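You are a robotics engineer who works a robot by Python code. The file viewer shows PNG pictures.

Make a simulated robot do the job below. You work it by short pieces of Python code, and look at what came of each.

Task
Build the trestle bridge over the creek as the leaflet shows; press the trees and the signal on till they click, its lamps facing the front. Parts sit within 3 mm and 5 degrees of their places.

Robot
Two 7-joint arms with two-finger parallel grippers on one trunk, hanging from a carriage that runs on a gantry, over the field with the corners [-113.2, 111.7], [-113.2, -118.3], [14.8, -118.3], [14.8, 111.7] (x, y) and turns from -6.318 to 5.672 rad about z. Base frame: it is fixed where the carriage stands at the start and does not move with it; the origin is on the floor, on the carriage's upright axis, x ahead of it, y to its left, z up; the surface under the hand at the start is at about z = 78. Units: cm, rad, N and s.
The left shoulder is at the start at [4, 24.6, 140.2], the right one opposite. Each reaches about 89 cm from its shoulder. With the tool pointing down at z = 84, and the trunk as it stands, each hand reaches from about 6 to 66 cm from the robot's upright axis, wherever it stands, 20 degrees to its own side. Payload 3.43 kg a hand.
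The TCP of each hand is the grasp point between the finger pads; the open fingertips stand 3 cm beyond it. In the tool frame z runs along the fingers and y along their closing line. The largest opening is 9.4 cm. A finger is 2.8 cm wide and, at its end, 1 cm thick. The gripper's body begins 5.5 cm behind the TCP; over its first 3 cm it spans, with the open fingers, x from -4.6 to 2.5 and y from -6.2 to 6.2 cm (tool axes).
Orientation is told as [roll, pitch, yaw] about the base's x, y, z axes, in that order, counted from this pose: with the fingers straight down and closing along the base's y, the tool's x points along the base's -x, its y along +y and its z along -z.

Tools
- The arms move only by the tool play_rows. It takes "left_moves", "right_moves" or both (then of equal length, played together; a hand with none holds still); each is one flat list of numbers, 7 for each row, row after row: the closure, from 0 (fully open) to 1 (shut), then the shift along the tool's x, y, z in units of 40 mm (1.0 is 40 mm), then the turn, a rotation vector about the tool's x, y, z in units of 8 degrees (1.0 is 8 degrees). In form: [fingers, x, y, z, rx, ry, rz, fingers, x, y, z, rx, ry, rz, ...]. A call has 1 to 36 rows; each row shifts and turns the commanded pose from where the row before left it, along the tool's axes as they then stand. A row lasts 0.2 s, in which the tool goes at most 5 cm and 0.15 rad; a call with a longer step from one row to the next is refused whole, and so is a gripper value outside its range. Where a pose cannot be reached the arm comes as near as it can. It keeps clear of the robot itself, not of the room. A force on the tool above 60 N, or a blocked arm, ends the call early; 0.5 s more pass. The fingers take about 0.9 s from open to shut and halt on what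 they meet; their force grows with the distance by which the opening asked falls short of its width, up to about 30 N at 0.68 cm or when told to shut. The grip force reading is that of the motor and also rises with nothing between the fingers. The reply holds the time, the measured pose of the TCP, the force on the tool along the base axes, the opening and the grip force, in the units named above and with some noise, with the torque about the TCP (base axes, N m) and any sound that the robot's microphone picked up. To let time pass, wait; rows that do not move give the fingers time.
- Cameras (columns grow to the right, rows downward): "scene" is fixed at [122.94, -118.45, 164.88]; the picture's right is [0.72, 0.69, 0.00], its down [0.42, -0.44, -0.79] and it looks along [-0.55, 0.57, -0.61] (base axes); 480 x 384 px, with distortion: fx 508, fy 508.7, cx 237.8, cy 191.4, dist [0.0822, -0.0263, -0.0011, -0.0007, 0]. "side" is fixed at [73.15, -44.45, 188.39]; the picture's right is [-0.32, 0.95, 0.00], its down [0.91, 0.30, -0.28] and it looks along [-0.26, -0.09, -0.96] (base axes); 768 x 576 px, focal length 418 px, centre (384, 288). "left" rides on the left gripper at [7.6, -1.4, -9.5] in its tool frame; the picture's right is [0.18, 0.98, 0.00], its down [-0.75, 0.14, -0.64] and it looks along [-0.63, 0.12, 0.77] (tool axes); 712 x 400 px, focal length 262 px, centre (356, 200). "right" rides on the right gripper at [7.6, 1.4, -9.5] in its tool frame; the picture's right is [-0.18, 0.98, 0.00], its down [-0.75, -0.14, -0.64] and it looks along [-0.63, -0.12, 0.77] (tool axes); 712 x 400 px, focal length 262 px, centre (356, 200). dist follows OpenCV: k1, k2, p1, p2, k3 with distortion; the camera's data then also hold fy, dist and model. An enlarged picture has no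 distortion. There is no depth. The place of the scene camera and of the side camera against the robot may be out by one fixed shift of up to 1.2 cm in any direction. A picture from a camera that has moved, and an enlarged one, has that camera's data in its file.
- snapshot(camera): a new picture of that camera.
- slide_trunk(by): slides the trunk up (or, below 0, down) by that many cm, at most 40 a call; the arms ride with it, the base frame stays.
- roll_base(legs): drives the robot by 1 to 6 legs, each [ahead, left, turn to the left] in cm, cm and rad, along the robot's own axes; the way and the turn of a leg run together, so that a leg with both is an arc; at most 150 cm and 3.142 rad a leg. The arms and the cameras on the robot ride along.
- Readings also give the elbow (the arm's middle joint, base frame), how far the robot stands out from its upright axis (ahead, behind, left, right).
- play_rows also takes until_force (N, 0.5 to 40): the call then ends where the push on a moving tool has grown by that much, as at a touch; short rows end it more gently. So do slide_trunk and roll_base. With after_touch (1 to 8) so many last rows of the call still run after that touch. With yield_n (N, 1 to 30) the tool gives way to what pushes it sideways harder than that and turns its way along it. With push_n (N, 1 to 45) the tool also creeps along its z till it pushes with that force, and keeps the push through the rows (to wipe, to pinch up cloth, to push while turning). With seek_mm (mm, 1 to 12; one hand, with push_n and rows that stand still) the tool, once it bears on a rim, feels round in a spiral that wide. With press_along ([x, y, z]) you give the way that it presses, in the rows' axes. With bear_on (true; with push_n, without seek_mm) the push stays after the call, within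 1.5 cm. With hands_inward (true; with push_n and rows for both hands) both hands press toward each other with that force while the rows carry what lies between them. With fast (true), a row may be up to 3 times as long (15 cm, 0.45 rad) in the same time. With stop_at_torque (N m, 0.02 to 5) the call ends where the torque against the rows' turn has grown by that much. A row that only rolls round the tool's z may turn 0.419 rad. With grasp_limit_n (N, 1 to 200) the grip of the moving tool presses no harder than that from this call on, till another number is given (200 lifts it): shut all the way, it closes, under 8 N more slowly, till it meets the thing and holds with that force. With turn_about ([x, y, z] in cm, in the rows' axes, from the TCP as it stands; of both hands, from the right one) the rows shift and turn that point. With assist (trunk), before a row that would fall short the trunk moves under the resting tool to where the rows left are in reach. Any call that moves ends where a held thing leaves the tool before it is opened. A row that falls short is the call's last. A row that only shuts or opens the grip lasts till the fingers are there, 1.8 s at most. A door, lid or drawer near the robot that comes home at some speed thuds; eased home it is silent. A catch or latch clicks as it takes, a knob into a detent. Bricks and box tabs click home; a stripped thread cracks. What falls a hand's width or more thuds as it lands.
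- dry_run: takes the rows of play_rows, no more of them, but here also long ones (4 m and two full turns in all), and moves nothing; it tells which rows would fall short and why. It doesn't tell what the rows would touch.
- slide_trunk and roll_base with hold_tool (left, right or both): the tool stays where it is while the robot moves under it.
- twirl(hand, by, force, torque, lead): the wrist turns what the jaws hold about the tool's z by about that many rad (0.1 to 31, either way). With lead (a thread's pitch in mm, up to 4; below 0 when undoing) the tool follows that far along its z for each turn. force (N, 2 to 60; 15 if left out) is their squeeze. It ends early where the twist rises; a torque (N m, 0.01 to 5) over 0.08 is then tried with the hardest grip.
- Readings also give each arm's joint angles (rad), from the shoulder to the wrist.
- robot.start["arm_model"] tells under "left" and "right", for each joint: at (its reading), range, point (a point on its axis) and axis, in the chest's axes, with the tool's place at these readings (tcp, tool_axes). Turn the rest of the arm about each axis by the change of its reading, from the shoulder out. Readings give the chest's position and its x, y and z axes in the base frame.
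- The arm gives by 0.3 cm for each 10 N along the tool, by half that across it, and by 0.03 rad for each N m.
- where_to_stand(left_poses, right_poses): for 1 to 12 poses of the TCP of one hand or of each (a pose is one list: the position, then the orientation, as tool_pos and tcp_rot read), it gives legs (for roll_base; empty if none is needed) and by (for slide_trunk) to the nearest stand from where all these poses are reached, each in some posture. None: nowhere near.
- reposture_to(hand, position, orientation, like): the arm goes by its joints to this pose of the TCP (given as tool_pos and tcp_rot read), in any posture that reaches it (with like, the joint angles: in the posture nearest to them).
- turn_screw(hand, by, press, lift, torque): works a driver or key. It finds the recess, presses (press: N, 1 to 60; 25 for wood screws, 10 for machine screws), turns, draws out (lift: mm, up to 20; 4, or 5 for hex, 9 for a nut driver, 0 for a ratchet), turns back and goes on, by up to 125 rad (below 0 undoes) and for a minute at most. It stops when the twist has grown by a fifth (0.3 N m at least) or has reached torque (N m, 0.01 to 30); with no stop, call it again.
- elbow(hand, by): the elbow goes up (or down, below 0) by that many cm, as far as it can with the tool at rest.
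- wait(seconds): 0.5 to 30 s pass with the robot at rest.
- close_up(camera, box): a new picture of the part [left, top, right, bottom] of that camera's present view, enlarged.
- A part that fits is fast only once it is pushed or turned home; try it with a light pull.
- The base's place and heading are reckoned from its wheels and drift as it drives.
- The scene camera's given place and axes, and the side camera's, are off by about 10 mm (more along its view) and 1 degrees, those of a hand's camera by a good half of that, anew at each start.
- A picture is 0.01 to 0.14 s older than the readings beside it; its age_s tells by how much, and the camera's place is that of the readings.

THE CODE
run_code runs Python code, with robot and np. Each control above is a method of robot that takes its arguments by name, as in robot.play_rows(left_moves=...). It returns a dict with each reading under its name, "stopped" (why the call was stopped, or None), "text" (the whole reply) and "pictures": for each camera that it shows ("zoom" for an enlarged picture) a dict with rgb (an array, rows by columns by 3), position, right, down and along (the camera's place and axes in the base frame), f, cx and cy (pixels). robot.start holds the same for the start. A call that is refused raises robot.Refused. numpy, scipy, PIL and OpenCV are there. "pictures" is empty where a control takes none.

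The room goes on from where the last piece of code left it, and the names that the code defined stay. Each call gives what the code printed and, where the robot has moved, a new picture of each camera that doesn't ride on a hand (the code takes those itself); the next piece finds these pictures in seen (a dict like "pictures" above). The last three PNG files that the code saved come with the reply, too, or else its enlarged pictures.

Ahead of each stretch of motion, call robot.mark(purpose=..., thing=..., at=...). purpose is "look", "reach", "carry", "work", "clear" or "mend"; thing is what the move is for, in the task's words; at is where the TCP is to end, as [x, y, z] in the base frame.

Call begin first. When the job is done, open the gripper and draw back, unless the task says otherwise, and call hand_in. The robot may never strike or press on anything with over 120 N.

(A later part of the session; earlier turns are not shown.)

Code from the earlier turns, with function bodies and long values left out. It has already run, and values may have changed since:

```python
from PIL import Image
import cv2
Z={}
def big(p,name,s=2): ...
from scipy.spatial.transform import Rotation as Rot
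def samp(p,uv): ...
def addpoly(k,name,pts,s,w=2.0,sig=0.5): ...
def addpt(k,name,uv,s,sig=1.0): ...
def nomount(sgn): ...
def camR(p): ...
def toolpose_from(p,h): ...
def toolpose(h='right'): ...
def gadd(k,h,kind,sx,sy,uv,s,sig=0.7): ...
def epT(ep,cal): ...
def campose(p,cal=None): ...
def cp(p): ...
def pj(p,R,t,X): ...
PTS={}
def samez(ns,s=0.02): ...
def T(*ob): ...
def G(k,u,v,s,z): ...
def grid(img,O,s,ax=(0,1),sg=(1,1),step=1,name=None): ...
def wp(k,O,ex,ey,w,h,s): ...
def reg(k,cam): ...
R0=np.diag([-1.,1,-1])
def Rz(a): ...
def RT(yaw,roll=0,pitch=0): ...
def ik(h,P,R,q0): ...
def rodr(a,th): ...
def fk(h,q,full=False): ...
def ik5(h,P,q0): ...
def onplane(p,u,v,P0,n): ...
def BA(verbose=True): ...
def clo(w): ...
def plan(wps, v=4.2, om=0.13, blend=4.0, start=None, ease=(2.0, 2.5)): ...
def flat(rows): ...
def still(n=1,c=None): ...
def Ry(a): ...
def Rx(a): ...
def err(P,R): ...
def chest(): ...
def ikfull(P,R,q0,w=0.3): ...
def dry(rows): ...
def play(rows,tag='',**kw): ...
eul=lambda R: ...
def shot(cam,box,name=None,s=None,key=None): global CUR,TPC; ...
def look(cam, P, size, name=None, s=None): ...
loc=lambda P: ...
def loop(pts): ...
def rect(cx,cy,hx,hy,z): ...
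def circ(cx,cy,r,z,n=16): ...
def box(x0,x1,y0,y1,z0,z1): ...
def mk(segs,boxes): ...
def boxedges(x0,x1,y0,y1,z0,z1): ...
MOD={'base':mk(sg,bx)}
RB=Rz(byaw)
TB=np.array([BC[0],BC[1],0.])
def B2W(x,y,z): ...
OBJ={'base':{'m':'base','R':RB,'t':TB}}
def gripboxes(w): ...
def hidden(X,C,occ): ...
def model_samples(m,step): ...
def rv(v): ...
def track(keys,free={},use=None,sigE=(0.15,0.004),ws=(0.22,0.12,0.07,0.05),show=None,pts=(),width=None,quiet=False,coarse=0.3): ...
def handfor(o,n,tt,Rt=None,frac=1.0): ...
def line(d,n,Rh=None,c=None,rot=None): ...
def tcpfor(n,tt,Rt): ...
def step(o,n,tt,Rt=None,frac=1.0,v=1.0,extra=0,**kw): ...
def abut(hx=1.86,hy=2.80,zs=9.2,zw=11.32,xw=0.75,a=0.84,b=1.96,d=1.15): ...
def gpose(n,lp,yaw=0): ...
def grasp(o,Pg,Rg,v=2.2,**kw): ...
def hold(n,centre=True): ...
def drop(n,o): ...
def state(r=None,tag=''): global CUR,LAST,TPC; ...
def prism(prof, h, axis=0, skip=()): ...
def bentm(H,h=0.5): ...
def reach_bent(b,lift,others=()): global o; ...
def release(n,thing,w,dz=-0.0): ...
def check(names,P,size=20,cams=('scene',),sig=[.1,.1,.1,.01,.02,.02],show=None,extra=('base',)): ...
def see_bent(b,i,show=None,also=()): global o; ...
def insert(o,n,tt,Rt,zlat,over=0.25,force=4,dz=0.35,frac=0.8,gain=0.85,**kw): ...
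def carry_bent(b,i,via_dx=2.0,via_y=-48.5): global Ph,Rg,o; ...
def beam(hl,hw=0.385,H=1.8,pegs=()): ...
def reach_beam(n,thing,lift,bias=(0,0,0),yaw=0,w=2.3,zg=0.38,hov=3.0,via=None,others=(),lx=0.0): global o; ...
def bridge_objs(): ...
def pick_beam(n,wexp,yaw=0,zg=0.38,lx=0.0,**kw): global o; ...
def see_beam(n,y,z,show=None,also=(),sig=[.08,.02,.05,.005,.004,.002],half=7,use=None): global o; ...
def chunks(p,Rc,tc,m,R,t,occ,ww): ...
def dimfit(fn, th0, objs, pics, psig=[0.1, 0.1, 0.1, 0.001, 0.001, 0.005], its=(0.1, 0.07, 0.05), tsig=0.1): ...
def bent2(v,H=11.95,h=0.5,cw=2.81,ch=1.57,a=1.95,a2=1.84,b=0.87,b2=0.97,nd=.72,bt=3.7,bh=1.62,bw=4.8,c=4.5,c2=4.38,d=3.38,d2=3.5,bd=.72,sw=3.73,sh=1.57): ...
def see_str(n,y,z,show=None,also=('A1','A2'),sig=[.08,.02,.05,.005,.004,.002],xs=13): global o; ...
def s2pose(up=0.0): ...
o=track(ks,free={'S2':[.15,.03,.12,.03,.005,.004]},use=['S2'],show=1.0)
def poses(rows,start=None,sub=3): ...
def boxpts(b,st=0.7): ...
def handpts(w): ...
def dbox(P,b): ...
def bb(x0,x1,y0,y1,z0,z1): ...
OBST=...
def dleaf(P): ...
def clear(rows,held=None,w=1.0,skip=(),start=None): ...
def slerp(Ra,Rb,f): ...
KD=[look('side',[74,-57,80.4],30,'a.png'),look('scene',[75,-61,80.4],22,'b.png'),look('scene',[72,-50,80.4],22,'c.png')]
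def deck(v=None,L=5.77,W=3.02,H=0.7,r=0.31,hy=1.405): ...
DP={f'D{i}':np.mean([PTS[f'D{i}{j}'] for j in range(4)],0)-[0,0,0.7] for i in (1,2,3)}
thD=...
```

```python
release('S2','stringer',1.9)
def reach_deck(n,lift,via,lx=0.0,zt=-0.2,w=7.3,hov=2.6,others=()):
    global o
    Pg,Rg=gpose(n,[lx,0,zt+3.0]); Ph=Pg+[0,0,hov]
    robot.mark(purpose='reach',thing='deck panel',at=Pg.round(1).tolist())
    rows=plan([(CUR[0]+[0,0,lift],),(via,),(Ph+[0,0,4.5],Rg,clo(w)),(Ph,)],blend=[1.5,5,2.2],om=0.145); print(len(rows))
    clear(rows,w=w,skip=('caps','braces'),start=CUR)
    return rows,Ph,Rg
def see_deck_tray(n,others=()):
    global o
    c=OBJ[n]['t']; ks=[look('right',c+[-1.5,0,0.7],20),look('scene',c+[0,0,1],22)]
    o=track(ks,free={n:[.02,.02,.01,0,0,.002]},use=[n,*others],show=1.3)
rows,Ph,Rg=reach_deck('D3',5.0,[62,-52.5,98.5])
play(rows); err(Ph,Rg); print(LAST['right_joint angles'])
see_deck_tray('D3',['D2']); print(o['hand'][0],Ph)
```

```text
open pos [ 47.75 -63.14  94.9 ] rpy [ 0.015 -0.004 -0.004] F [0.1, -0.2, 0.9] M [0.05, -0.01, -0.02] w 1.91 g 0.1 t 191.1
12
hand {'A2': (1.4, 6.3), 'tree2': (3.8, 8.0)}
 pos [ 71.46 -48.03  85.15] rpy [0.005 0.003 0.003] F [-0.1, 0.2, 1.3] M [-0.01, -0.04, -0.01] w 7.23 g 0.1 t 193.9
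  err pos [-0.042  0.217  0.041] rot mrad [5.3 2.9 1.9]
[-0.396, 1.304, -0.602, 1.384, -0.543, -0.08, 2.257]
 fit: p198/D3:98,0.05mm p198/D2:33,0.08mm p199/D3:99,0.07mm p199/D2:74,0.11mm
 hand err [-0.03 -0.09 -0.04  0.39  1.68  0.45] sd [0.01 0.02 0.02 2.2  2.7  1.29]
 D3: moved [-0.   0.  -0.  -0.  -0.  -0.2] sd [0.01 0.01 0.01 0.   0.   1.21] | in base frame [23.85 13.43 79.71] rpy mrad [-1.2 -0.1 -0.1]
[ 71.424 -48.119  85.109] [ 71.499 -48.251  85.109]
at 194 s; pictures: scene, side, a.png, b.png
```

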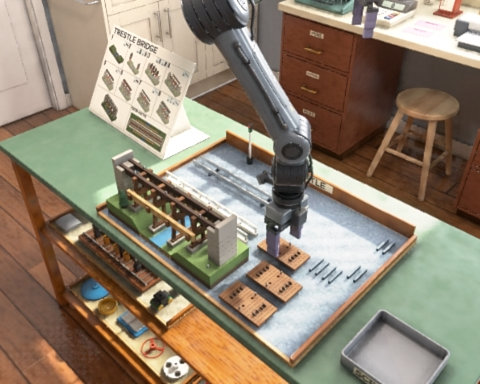

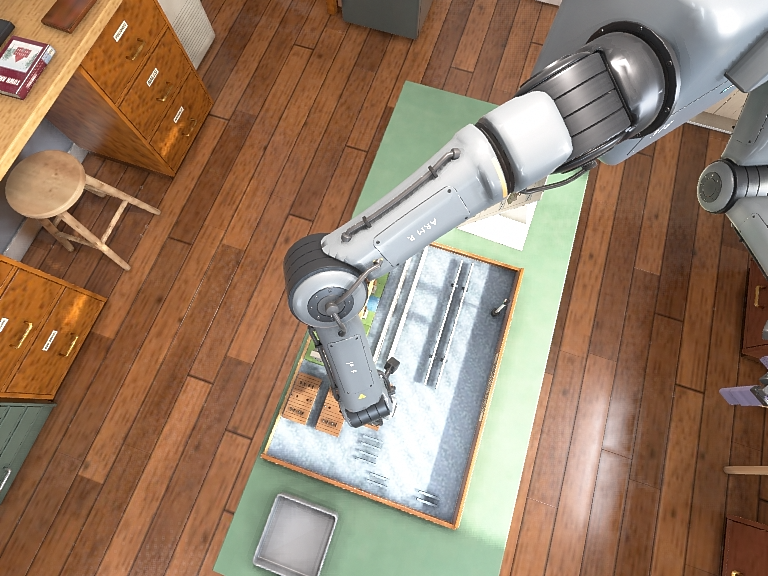

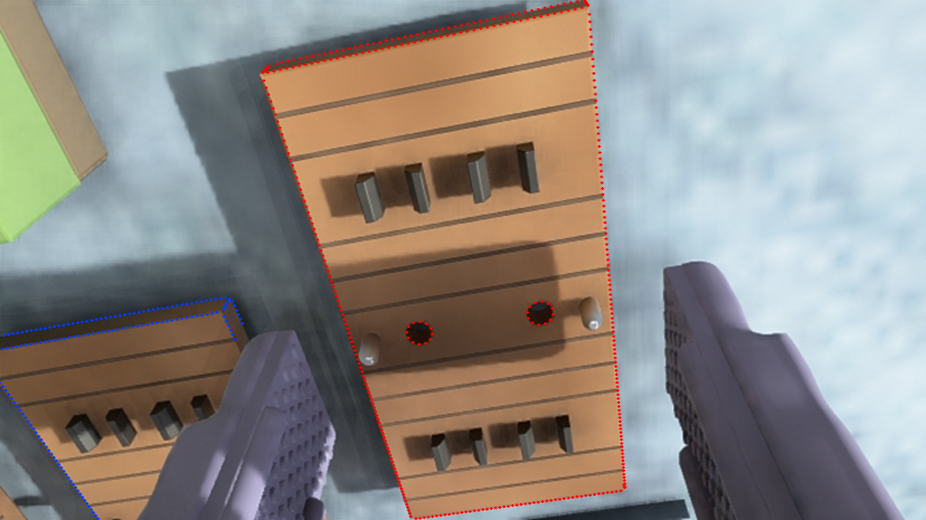

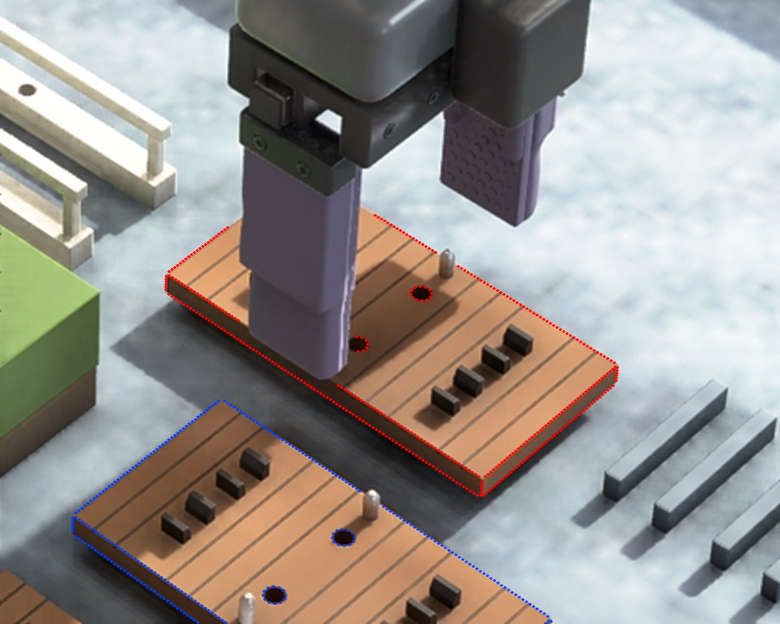

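```python
def pick_deck(n,lx=0.0,zt=-0.22):
    global o
    Pg,Rg=gpose(n,[lx,0,zt+3.0]); grasp(o,Pg,Rg,v=1.6); c=OBJ[n]['t'].copy(); hold(n)
    ks=[look('right',c+[-1,0,0.7],20),look('scene',c+[0,0,1],22)]
    o=track(ks,free={n:[.12,.04,.12,.01,.01,.005]},use=[n],show=1.2); print(OBJ[n]['t'],np.round(Rot.from_matrix(R0@OBJ[n]['R']).as_rotvec()*1e3,1))
pick_deck('D3')
```

```text
grip pos [ 71.43 -48.08  82.56] rpy [-0.001 -0.003  0.004] F [0.7, 0.6, 0.9] M [-0.01, -0.04, 0.0] w 5.97 g 15.8 t 196.8
in hand [-0.055  0.     2.855]
 fit: p200/D3:75,0.04mm p201/D3:80,0.07mm
 hand err [ 0.05 -0.08 -0.09 -0.54  1.56  0.68] sd [0.05 0.07 0.09 3.55 3.05 2.66]
 D3: moved [-0.04  0.01  0.05  0.08 -2.04  2.63] sd [0.01 0.01 0.02 4.31 2.73 1.68] | in base frame [23.85 13.53 79.67] rpy mrad [-1.6 -0.5  3.2]
[-0.014  0.015  2.809] [-0.3  0.6 -0.6]
at 197 s; pictures: scene, side, a.png, b.png
```

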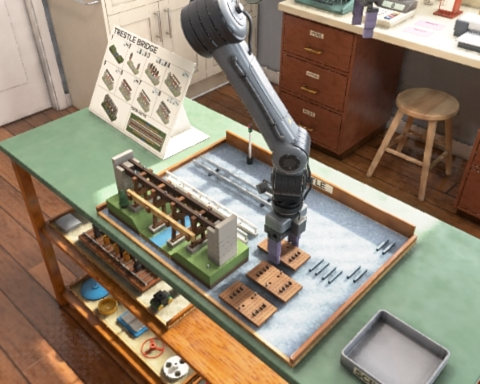

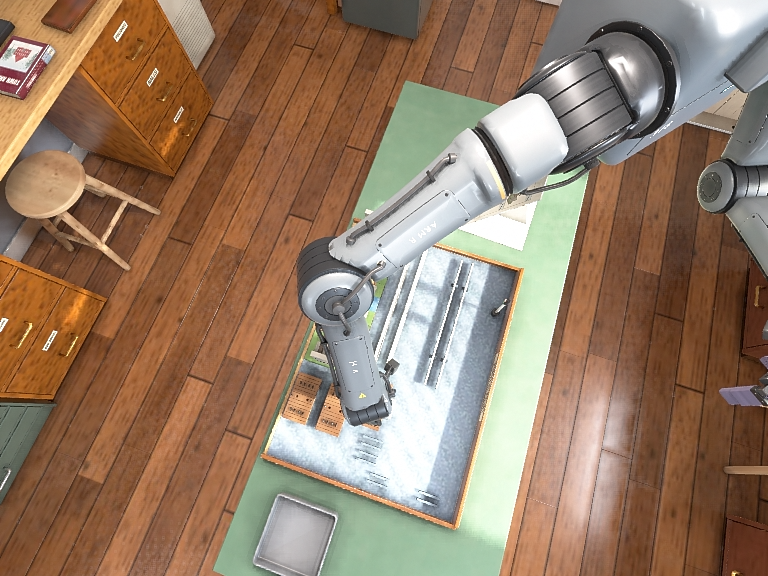

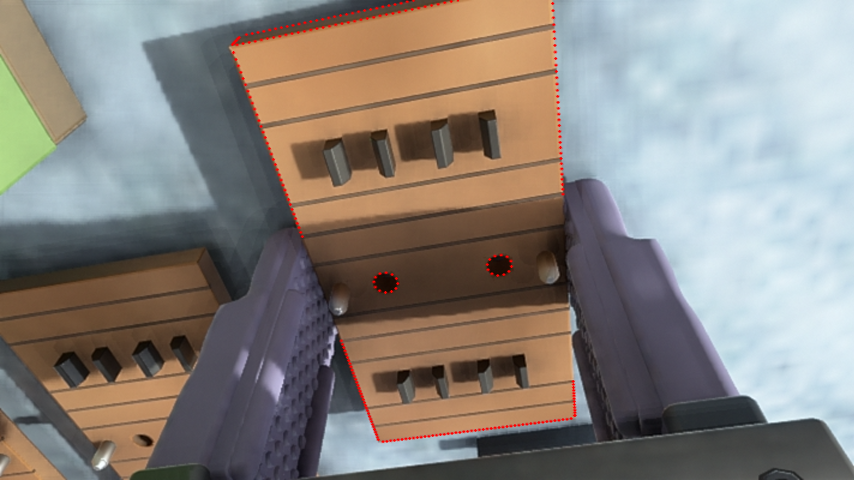

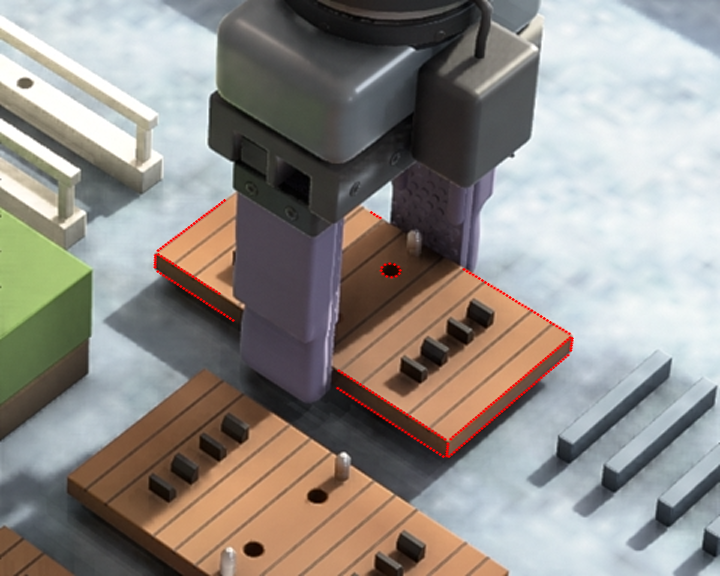

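```python
ks=[look('scene',B2W(x,0,92),20) for x in (-12,0,12)]+[look('side',B2W(-6,0,92),28)]
names=['S1','S2','G1','G2','A1','A2','B1','B2','B3','B4']
o_=track(ks[:3],free={n:([.05,.03,.01,.003,.001,.002] if n[0] in 'SG' else [.03,.03,.005,.002,.003,.003]) for n in names},use=bridge_objs(),show=None)
def pegview(k,P,name,sz=1.2,s=160):
    p=cp(Z[k]); d=np.array(P)-p['position']; ex=np.cross([0,0,1.],d); ex/=-np.linalg.norm(ex)
    im=wp(k,np.array(P)-ex*sz/2+[0,0,1.2],ex,[0,0,-1],sz,1.7,s).copy(); cv2.line(im,(int(sz*s/2),0),(int(sz*s/2),im.shape[0]),(255,0,0),1)
    for z in (0,0.75): cv2.line(im,(0,int((1.2-z)*s)),(20,int((1.2-z)*s)),(255,0,0),1)
    return im
ims=[np.hstack([pegview(k,OBJ[n]['t']+OBJ[n]['R']@[x,0,1.8],'') for k,x in zip(ks,(-11.63,0,11.63))]) for n in ('S1','S2')]
Image.fromarray(np.vstack(ims)).resize((1152,1088)).save('a.png'); big(Z[ks[3]],'b.png',1.5)
```

```text
fit: p202/base:17,0.13mm p202/A1:104,0.13mm p202/B1:55,0.10mm p202/B2:85,0.12mm p202/B3:13,0.07mm p202/G1:44,0.14mm p202/G2:7,0.04mm p202/S1:90,0.08mm p202/S2:100,0.09mm p203/base:59,0.17mm p203/A1:14,0.15mm p203/A2:4,0.12mm p203/B1:90,0.11mm p203/B2:88,0.17mm p203/B3:76,0.11mm p203/B4:43,0.12mm p203/G1:97,0.22mm p203/G2:13,0.11mm p203/S1:129,0.08mm p203/S2:135,0.10mm p204/base:72,0.07mm p204/A2:91,0.15mm p204/B1:26,0.09mm p204/B3:93,0.12mm p204/B4:95,0.12mm p204/G1:66,0.22mm p204/G2:12,0.10mm p204/S1:87,0.10mm p204/S2:83,0.10mm
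 hand err [0. 0. 0. 0. 0. 0.] sd [0.15 0.15 0.15 4.   4.   4.  ]
 S1: moved [-0.01 -0.01  0.   -3.36  0.08 -0.96] sd [0.03 0.01 0.01 2.48 0.89 0.76] | in base frame [-0.07  1.43 91.22] rpy mrad [3.9 1.3 0.4]
 S2: moved [-0.01 -0.    0.   -4.06 -0.1   0.63] sd [0.04 0.01 0.01 2.49 0.91 0.74] | in base frame [ 0.   -1.4  91.23] rpy mrad [-1.1 -2.6 -2.2]
 G1: moved [-0.05  0.01  0.   -0.38  0.51 -2.99] sd [0.02 0.01 0.01 2.64 0.84 0.71] | in base frame [-0.06 -3.89 87.38] rpy mrad [ 2.5 -0.8  2.4]
 G2: moved [-0.01 -0.05 -0.    0.16  0.21 -0.94] sd [0.03 0.01 0.01 3.   0.98 1.45] | in base frame [-0.11  3.88 87.45] rpy mrad [ 1.1 -2.   0.2]
 A1: moved [ 0.   -0.    0.   -0.08  0.05  1.41] sd [0.02 0.01 0.   1.34 1.94 2.37] | in base frame [-16.94  -0.02  83.47] rpy mrad [  -0.6   -1.1 3140.3]
 A2: moved [-0.02 -0.02  0.    0.56  2.47  0.09] sd [0.02 0.02 0.   1.49 1.64 2.12] | in base frame [16.93  0.   83.46] rpy mrad [1.2 5.1 2.8]
 B1: moved [-0.   -0.    0.    0.34  0.91 -0.51] sd [0.01 0.02 0.   1.33 1.39 2.21] | in base frame [-3.51  0.01 80.62] rpy mrad [ 0.7 -1.6  1.4]
 B2: moved [-0.    0.01  0.   -0.19  0.95 -0.3 ] sd [0.01 0.01 0.   1.5  1.8  2.34] | in base frame [-10.56  -0.03  83.45] rpy mrad [1.6 1.5 2.7]
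 B3: moved [ 0.01 -0.   -0.    0.45 -0.25 -0.83] sd [0.01 0.02 0.   1.36 1.36 2.13] | in base frame [ 3.55 -0.02 80.62] rpy mrad [-0.  -2.1  0.5]
 B4: moved [ 0.01 -0.02 -0.    0.64 -0.09 -0.55] sd [0.01 0.02 0.   1.57 1.78 2.31] | in base frame [10.58 -0.   83.45] rpy mrad [ 0.8 -2.7  4.2]
at 197 s; pictures: a.png, b.png
```

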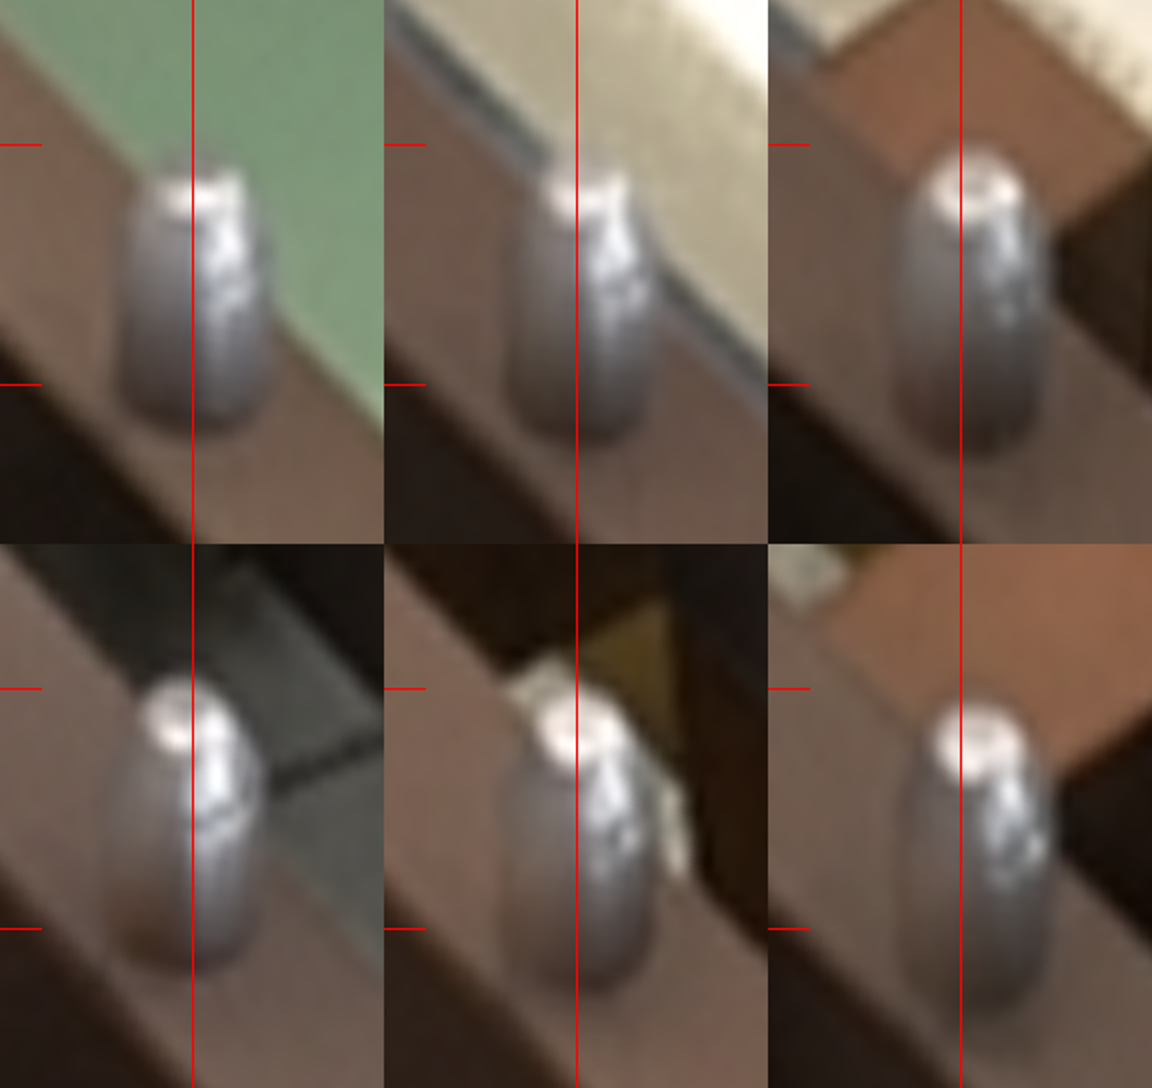

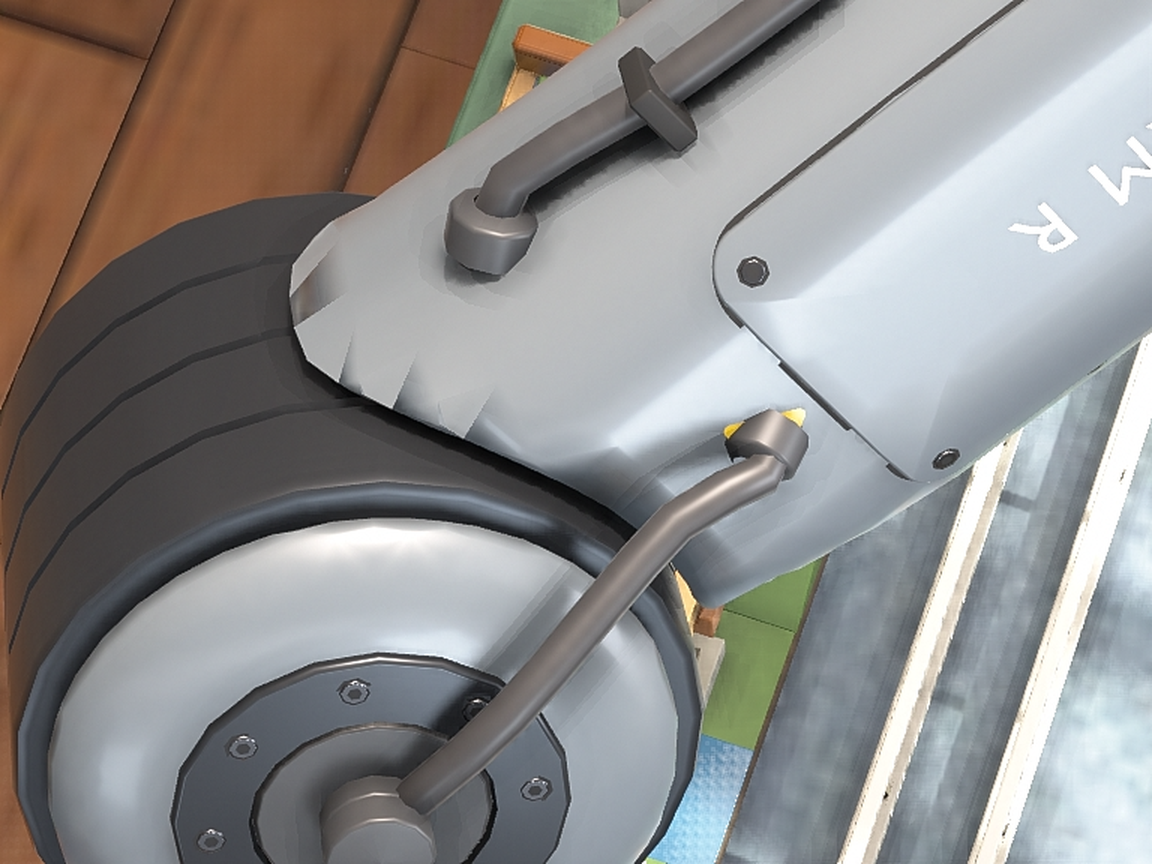

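```python
DT={'D3':(-11.68,0.025),'D2':(-0.01,0.015),'D1':(11.655,0.005)}
DBOX=[-5.77,5.77,-3,3,0,1.7]
Ph,Rh=tcpfor('D3',B2W(DT['D3'][0]+0.12,DT['D3'][1]+0.12,95.25),RB)
wps=[(CUR[0]+[0,0,6],),([58,-50.5,99.5],Rh),(Ph+[1.5,1.0,1.5],),(Ph,)]
rows=plan(wps,blend=[3,7,2.0]); print(len(rows)); clear(rows,('D3',DBOX),w=6)
robot.mark(purpose='carry',thing='deck panel',at=(Ph-[0,0,2.2]).round(1).tolist())
play(rows); err(Ph,Rh); print(LAST['right_joint angles'])
def see_deck(n,show=1.2,also=(),sig=[.03,.02,.03,.003,.005,.003]):
    global o
    x=DT[n][0]
    ks=[look('right',B2W(x-2,0,92.5),26),look('scene',B2W(x+1,0,93.5),20)]
    fr={n:sig}; fr.update({m:[.02,.02,.01,.002,.001,.002] for m in also})
    o=track(ks,free=fr,use=bridge_objs()+[n],show=show,coarse=0.25)
    print('  off target',np.round(((o[n][0]-TB)@RB)[:2]-DT[n],2))
see_deck('D3')
```

```text
14
hand {'A1': (2.5, 14.0), 'A2': (4.8, 5.7), 'caps': (1.2, 14.0), 'braces': (4.8, 5.3), 'tree2': (3.5, 4.7)}
D3 {'A1': (0.4, 14.0), 'A2': (4.6, 7.3), 'caps': (1.4, 14.0), 'braces': (4.8, 4.3), 'tree2': (3.8, 4.0)}
 pos [ 36.16 -61.64  97.96] rpy [-0.002 -0.002  0.004] F [0.0, 0.3, -0.7] M [0.01, -0.06, 0.02] w 5.97 g 15.8 t 200.1
  err pos [ 0.07  -0.039 -0.103] rot mrad [-2.5 -1.2  1.8]
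[-0.897, 1.459, -1.412, 2.08, 0.838, -0.435, 2.0]
 fit: p206/base:3,0.35mm p206/A1:56,0.11mm p206/B2:11,0.17mm p206/G2:9,0.36mm p206/S1:4,0.18mm p206/S2:1,0.12mm p206/D3:79,0.07mm p207/base:13,0.27mm p207/A1:53,0.14mm p207/B1:50,0.09mm p207/B2:62,0.12mm p207/B3:9,0.10mm p207/G1:38,0.34mm p207/G2:6,0.04mm p207/S1:52,0.09mm p207/S2:75,0.13mm p207/D3:90,0.10mm
 hand err [-0.09 -0.24 -0.06  3.41  3.32 -0.06] sd [0.01 0.01 0.02 1.92 1.18 1.44]
 D3: moved [-0.01 -0.01  0.01  1.52 -2.95  0.48] sd [0.01 0.01 0.02 2.38 1.92 1.37] | in base frame [-11.59  -0.14  95.09] rpy mrad [ 2.4 -0.8  2.2]
  off target [ 0.09 -0.16]
at 200 s; pictures: scene, side, a.png, b.png
```

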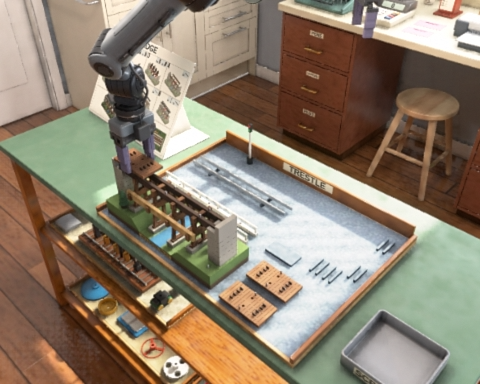

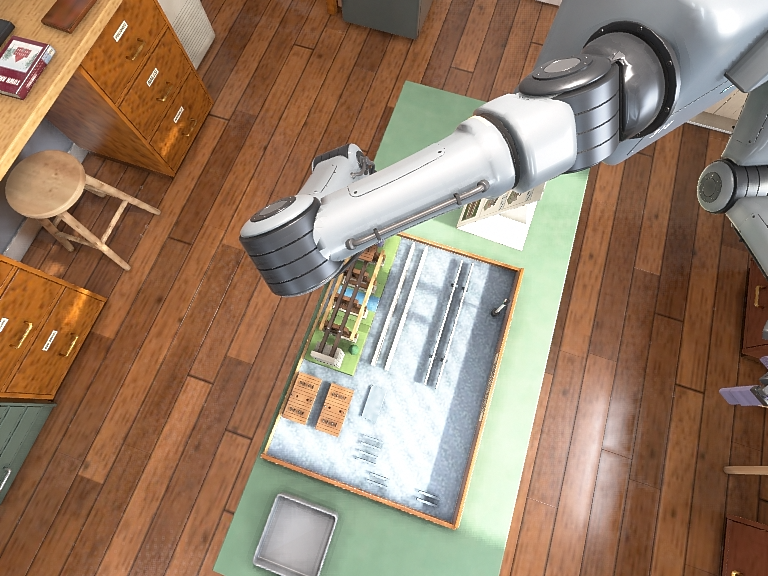

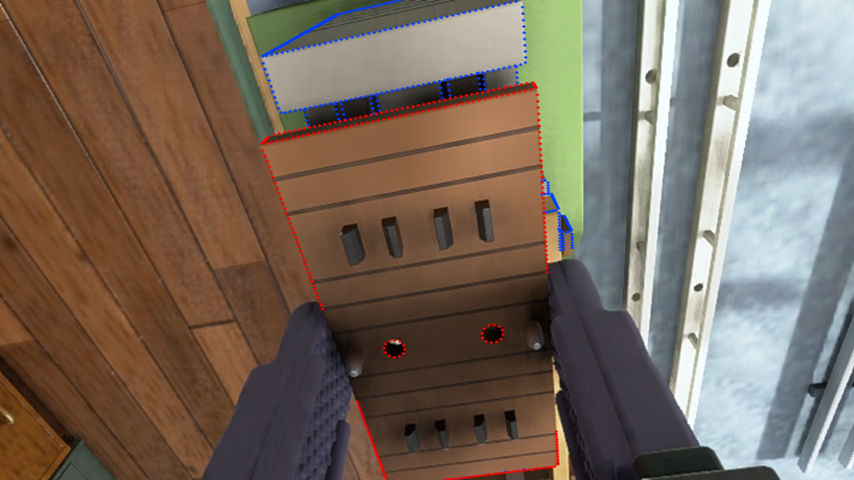

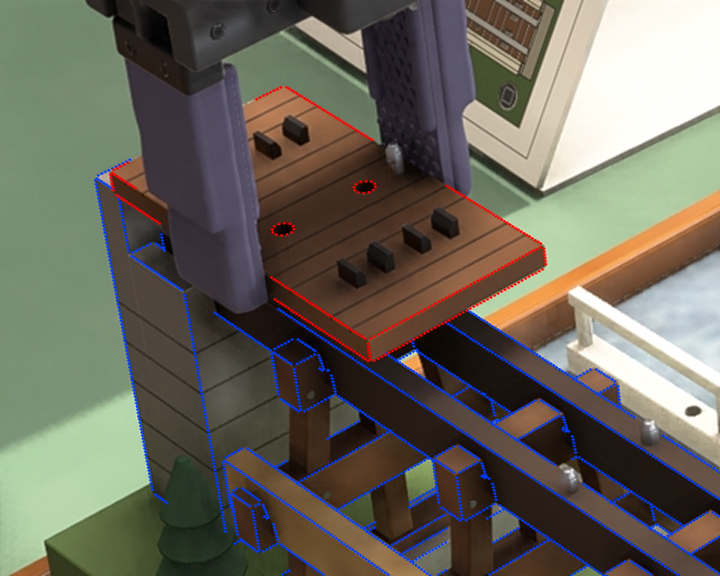

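```python
r=step(o,'D3',B2W(DT['D3'][0]+0.01,DT['D3'][1]-0.02,93.9),RB,frac=0.5,v=0.6,until_force=2.5)
see_deck('D3')
```

```text
pos [ 35.96 -61.54  96.85] rpy [-0.001 -0.002  0.002] F [0.0, -0.2, 0.0] M [0.01, -0.01, 0.0] w 5.97 g 15.5 t 201.4
  asked [-0.081  0.143 -1.189] [-1.2  0.4 -1.1] reported [-0.207  0.098 -1.107] [ 1.2 -0.6 -1.8] q [-0.881, 1.435, -1.4, 2.056, 0.808, -0.443, 2.011]
 fit: p208/base:2,0.39mm p208/A1:61,0.10mm p208/B1:2,0.19mm p208/B2:7,0.24mm p208/G2:8,0.22mm p208/S1:2,0.65mm p208/S2:4,0.15mm p208/D3:82,0.07mm p209/base:13,0.22mm p209/A1:58,0.12mm p209/B1:50,0.09mm p209/B2:59,0.11mm p209/B3:9,0.10mm p209/G1:38,0.34mm p209/G2:5,0.01mm p209/S1:47,0.08mm p209/S2:62,0.13mm p209/D3:89,0.10mm
 hand err [-0.   -0.11 -0.06  2.48  4.06  1.65] sd [0.01 0.01 0.02 2.08 1.13 1.47]
 D3: moved [-0.    0.    0.    0.87  1.    0.28] sd [0.01 0.01 0.02 2.37 1.83 1.35] | in base frame [-11.71   0.09  93.99] rpy mrad [3.5 0.3 2.5]
  off target [-0.03  0.06]
at 201 s; pictures: scene, side, a.png, b.png
```

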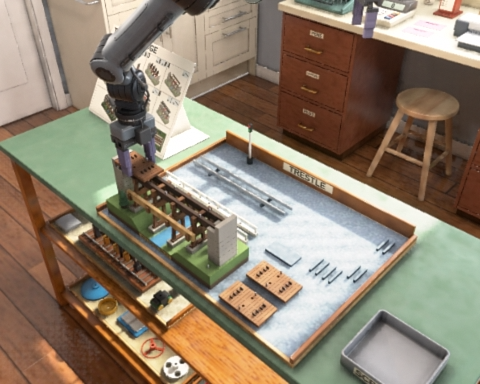

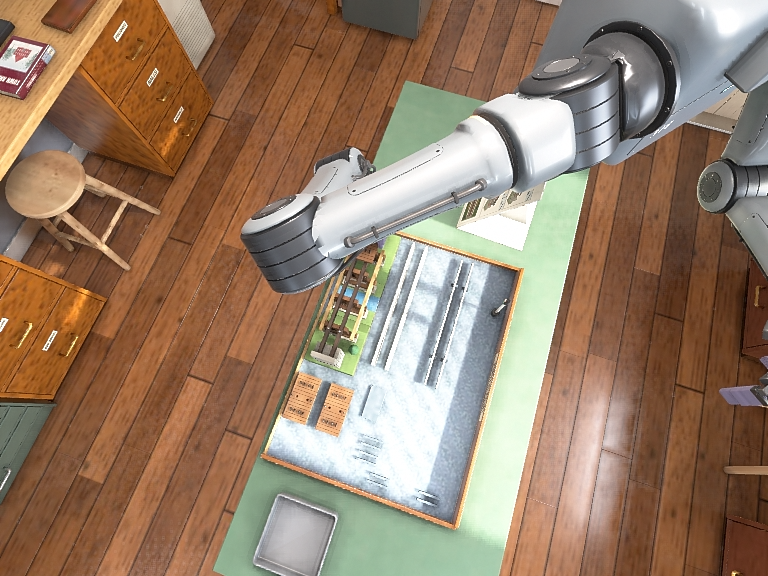

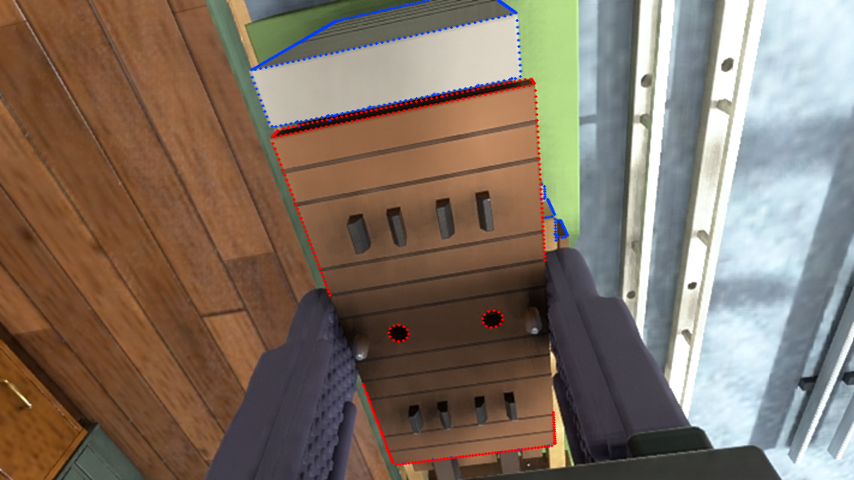

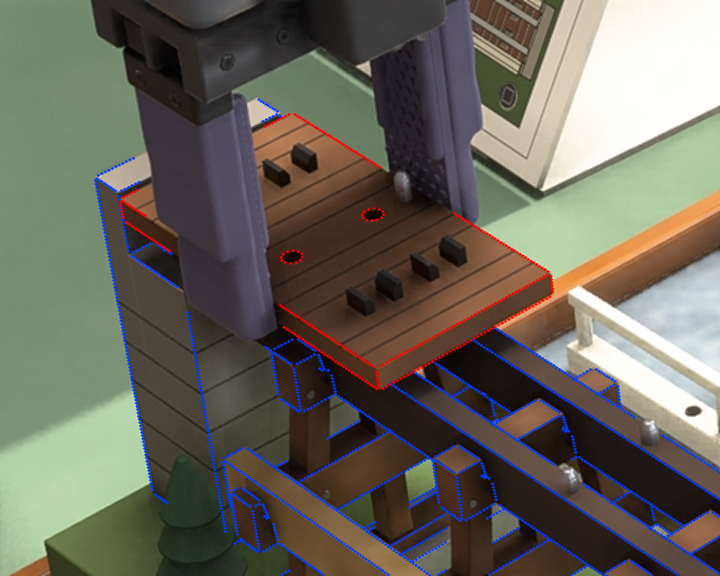

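```python
r=insert(o,'D3',B2W(DT['D3'][0],DT['D3'][1]-0.01,93.03),RB,93.75,force=4,gain=0.8,frac=0.5,dz=0.25)
see_deck('D3')
```

```text
aim [-11.69   0.03]
insert pos [ 36.06 -61.51  95.82] rpy [-0.002 -0.002  0.003] F [0.0, 0.9, 0.7] M [0.0, -0.02, 0.02] w 5.97 g 16.1 t 203.0 | stopped in row 5 (right hand): the force on the tool changed by as much as was asked; the commanded pose now l
 fit: p210/base:4,0.38mm p210/A1:54,0.06mm p210/B1:11,0.31mm p210/B2:3,0.20mm p210/G2:9,0.25mm p210/S2:2,0.36mm p210/D3:71,0.14mm p211/base:13,0.28mm p211/A1:55,0.10mm p211/B1:50,0.13mm p211/B2:55,0.11mm p211/B3:9,0.09mm p211/G1:38,0.33mm p211/G2:6,0.05mm p211/S1:41,0.08mm p211/S2:54,0.11mm p211/D3:87,0.12mm
 hand err [-0.04 -0.18 -0.03  1.41  4.85  1.97] sd [0.01 0.01 0.02 2.16 1.14 1.43]
 D3: moved [-0.04  0.    0.02  1.71 -2.33  0.27] sd [0.01 0.01 0.02 2.39 1.86 1.4 ] | in base frame [-11.7    0.05  93.01] rpy mrad [ 3.6 -0.4  3.8]
  off target [-0.02  0.02]
at 203 s; pictures: scene, side, a.png, b.png
```

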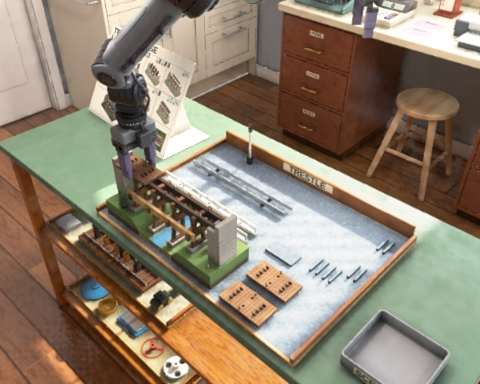

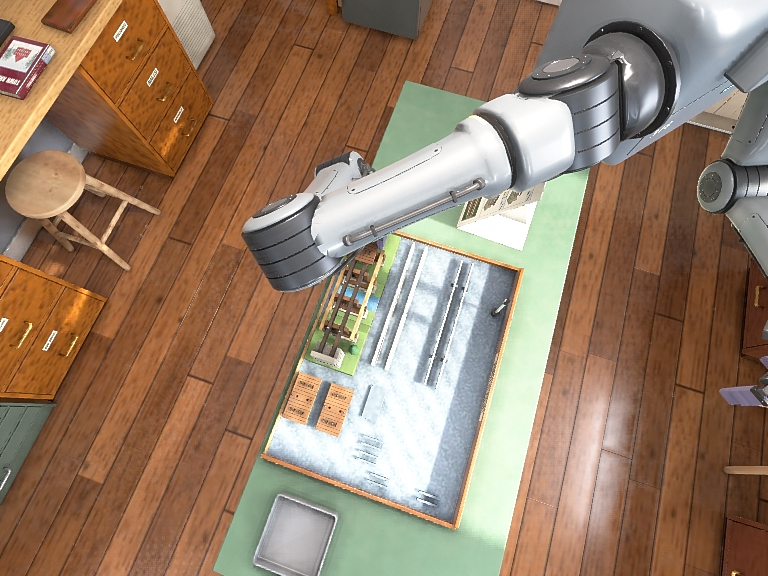

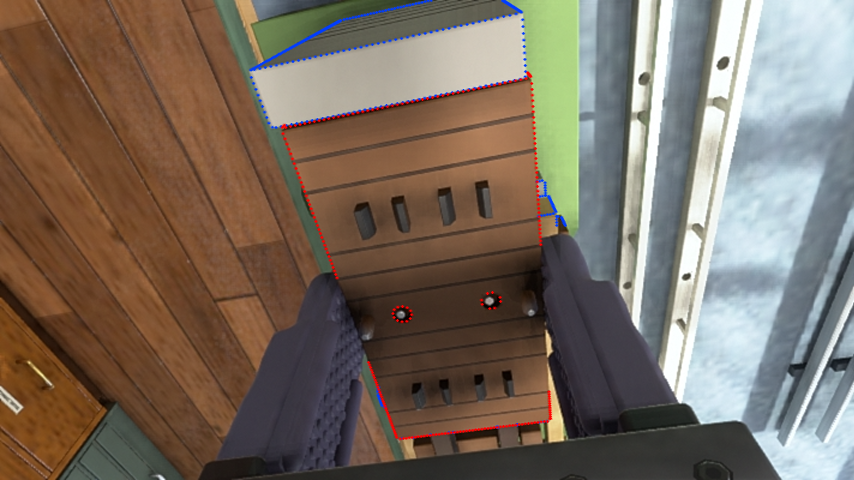

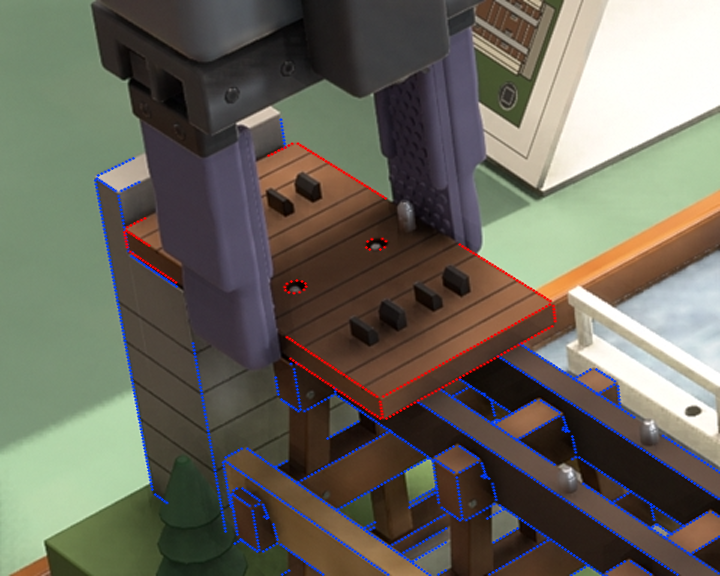

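```python
def clear(rows,held=None,w=1.0,skip=(),start=None):
    ps=poses(rows,start or o['hand']); sets={'hand':handpts(w)}; mn=99
    if held is not None:
        n,b=held; sets[n]=boxpts(b,0.5)@OBJ[n]['R'].T+OBJ[n]['t']
    for nm,X in sets.items():
        res={}
        for i,(p,R) in enumerate(ps):
            P=X@R.T+p
            for k_,b in OBST.items():
                if k_ in skip: continue
                d=dbox(P,b).min()
                if d<res.get(k_,(99,))[0]: res[k_]=(round(float(d),1),round(i/3,1))
            d=dleaf(P).min()
            if d<res.get('leaflet',(99,))[0]: res['leaflet']=(round(float(d),1),round(i/3,1))
        print(nm,{k_:v for k_,v in res.items() if v[0]<5}); mn=min(mn,min(v[0] for v in res.values()))
    CL[0]=mn; return mn
CL=[0]
release('D3','deck panel',7.3)
rows,Ph,Rg=reach_deck('D2',4.6,[70,-56.3,100.5])
assert CL[0]>1.0
play(rows); err(Ph,Rg); print(LAST['right_joint angles'])
see_deck_tray('D2',['D1']); print(o['hand'][0],Ph)
```

```text
open pos [ 36.16 -61.49  95.91] rpy [-0.002 -0.002 -0.003] F [-0.3, -0.2, -0.2] M [-0.03, -0.02, 0.02] w 7.25 g 0.0 t 203.5
16
hand {'A1': (2.6, 1.0), 'A2': (1.9, 15.0), 'tree1': (4.2, 0.0)}
 pos [ 75.83 -56.77  84.95] rpy [-0.001  0.    -0.   ] F [0.7, -0.3, -0.9] M [0.0, 0.03, -0.03] w 7.25 g 0.1 t 207.2
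  err pos [-0.106  0.113 -0.167] rot mrad [-1.3  0.1 -1.1]
[-0.375, 1.269, -0.632, 1.073, -0.529, 0.148, 2.1]
 fit: p212/D2:96,0.06mm p212/D1:63,0.09mm p213/D2:95,0.07mm p213/D1:85,0.10mm
 hand err [ 0.05 -0.13 -0.06  0.17 -1.19 -1.88] sd [0.01 0.02 0.02 2.17 2.4  1.33]
 D2: moved [-0.    0.   -0.01 -0.   -0.    0.03] sd [0.01 0.01 0.01 0.   0.   1.2 ] | in base frame [28.27  4.79 79.71] rpy mrad [ 1.4 -0.  -0.7]
[ 75.877 -56.906  84.887] [ 75.934 -56.888  85.117]
at 207 s; pictures: scene, side, a.png, b.png
```

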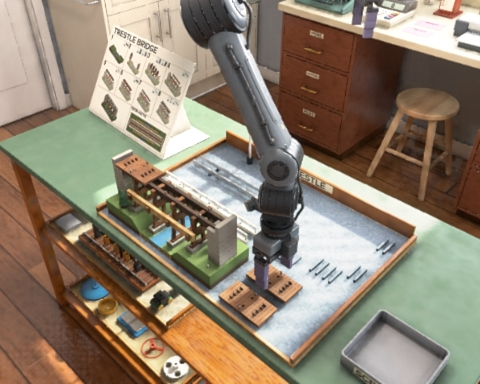

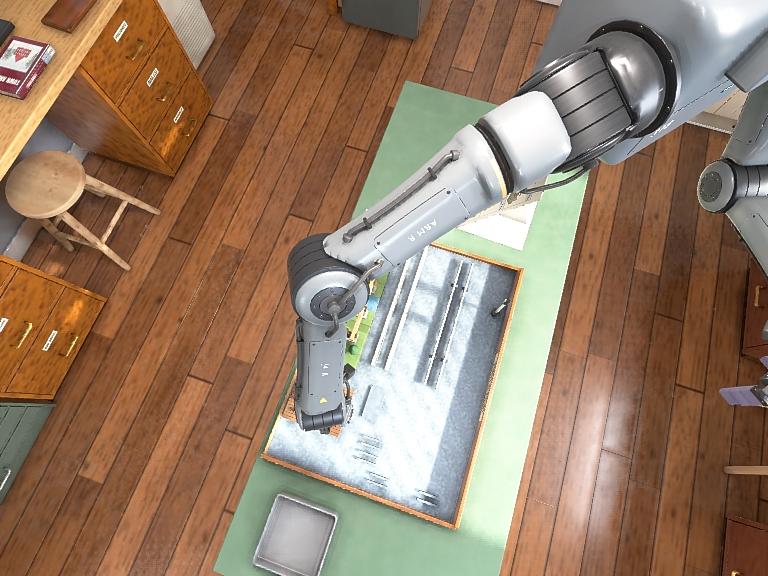

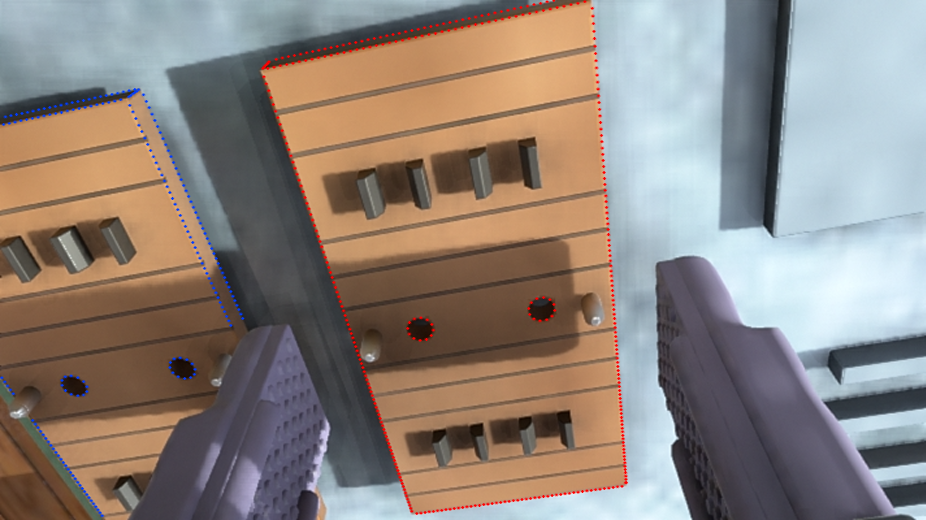

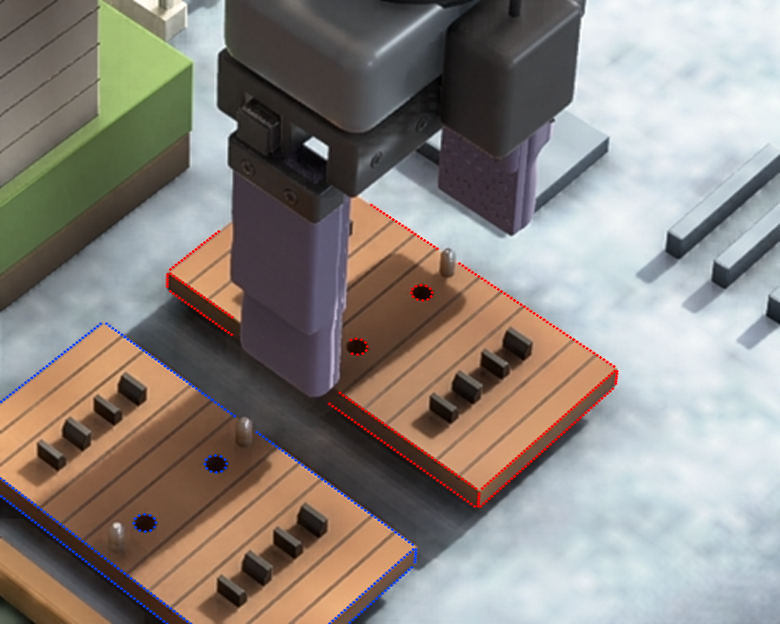

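```python
pick_deck('D2')
C=CUR[0]+CUR[1]@[8,1.4,-10]
k1=look('scene',C,18,'c.png'); k2=look('side',C,18,'d.png'); print(k1,k2)
```

```text
grip pos [ 75.99 -56.83  82.51] rpy [0.    0.001 0.009] F [0.1, -0.1, -0.4] M [0.04, 0.0, 0.06] w 5.95 g 17.8 t 209.7
in hand [0.055 0.    2.797]
 fit: p214/D2:76,0.05mm p215/D2:80,0.07mm
 hand err [-0.02 -0.13 -0.05 -0.17  0.68  1.59] sd [0.05 0.07 0.09 3.58 3.12 2.61]
 D2: moved [ 0.04  0.01 -0.01  0.89 -0.74  9.59] sd [0.01 0.01 0.02 4.47 2.77 1.69] | in base frame [28.3   4.74 79.65] rpy mrad [ 2.2 -0.1 10.5]
[0.01  0.015 2.81 ] [ 1.9 -2.2  1.6]
p216 p217
at 210 s; pictures: scene, side, b.png, c.png, d.png
```

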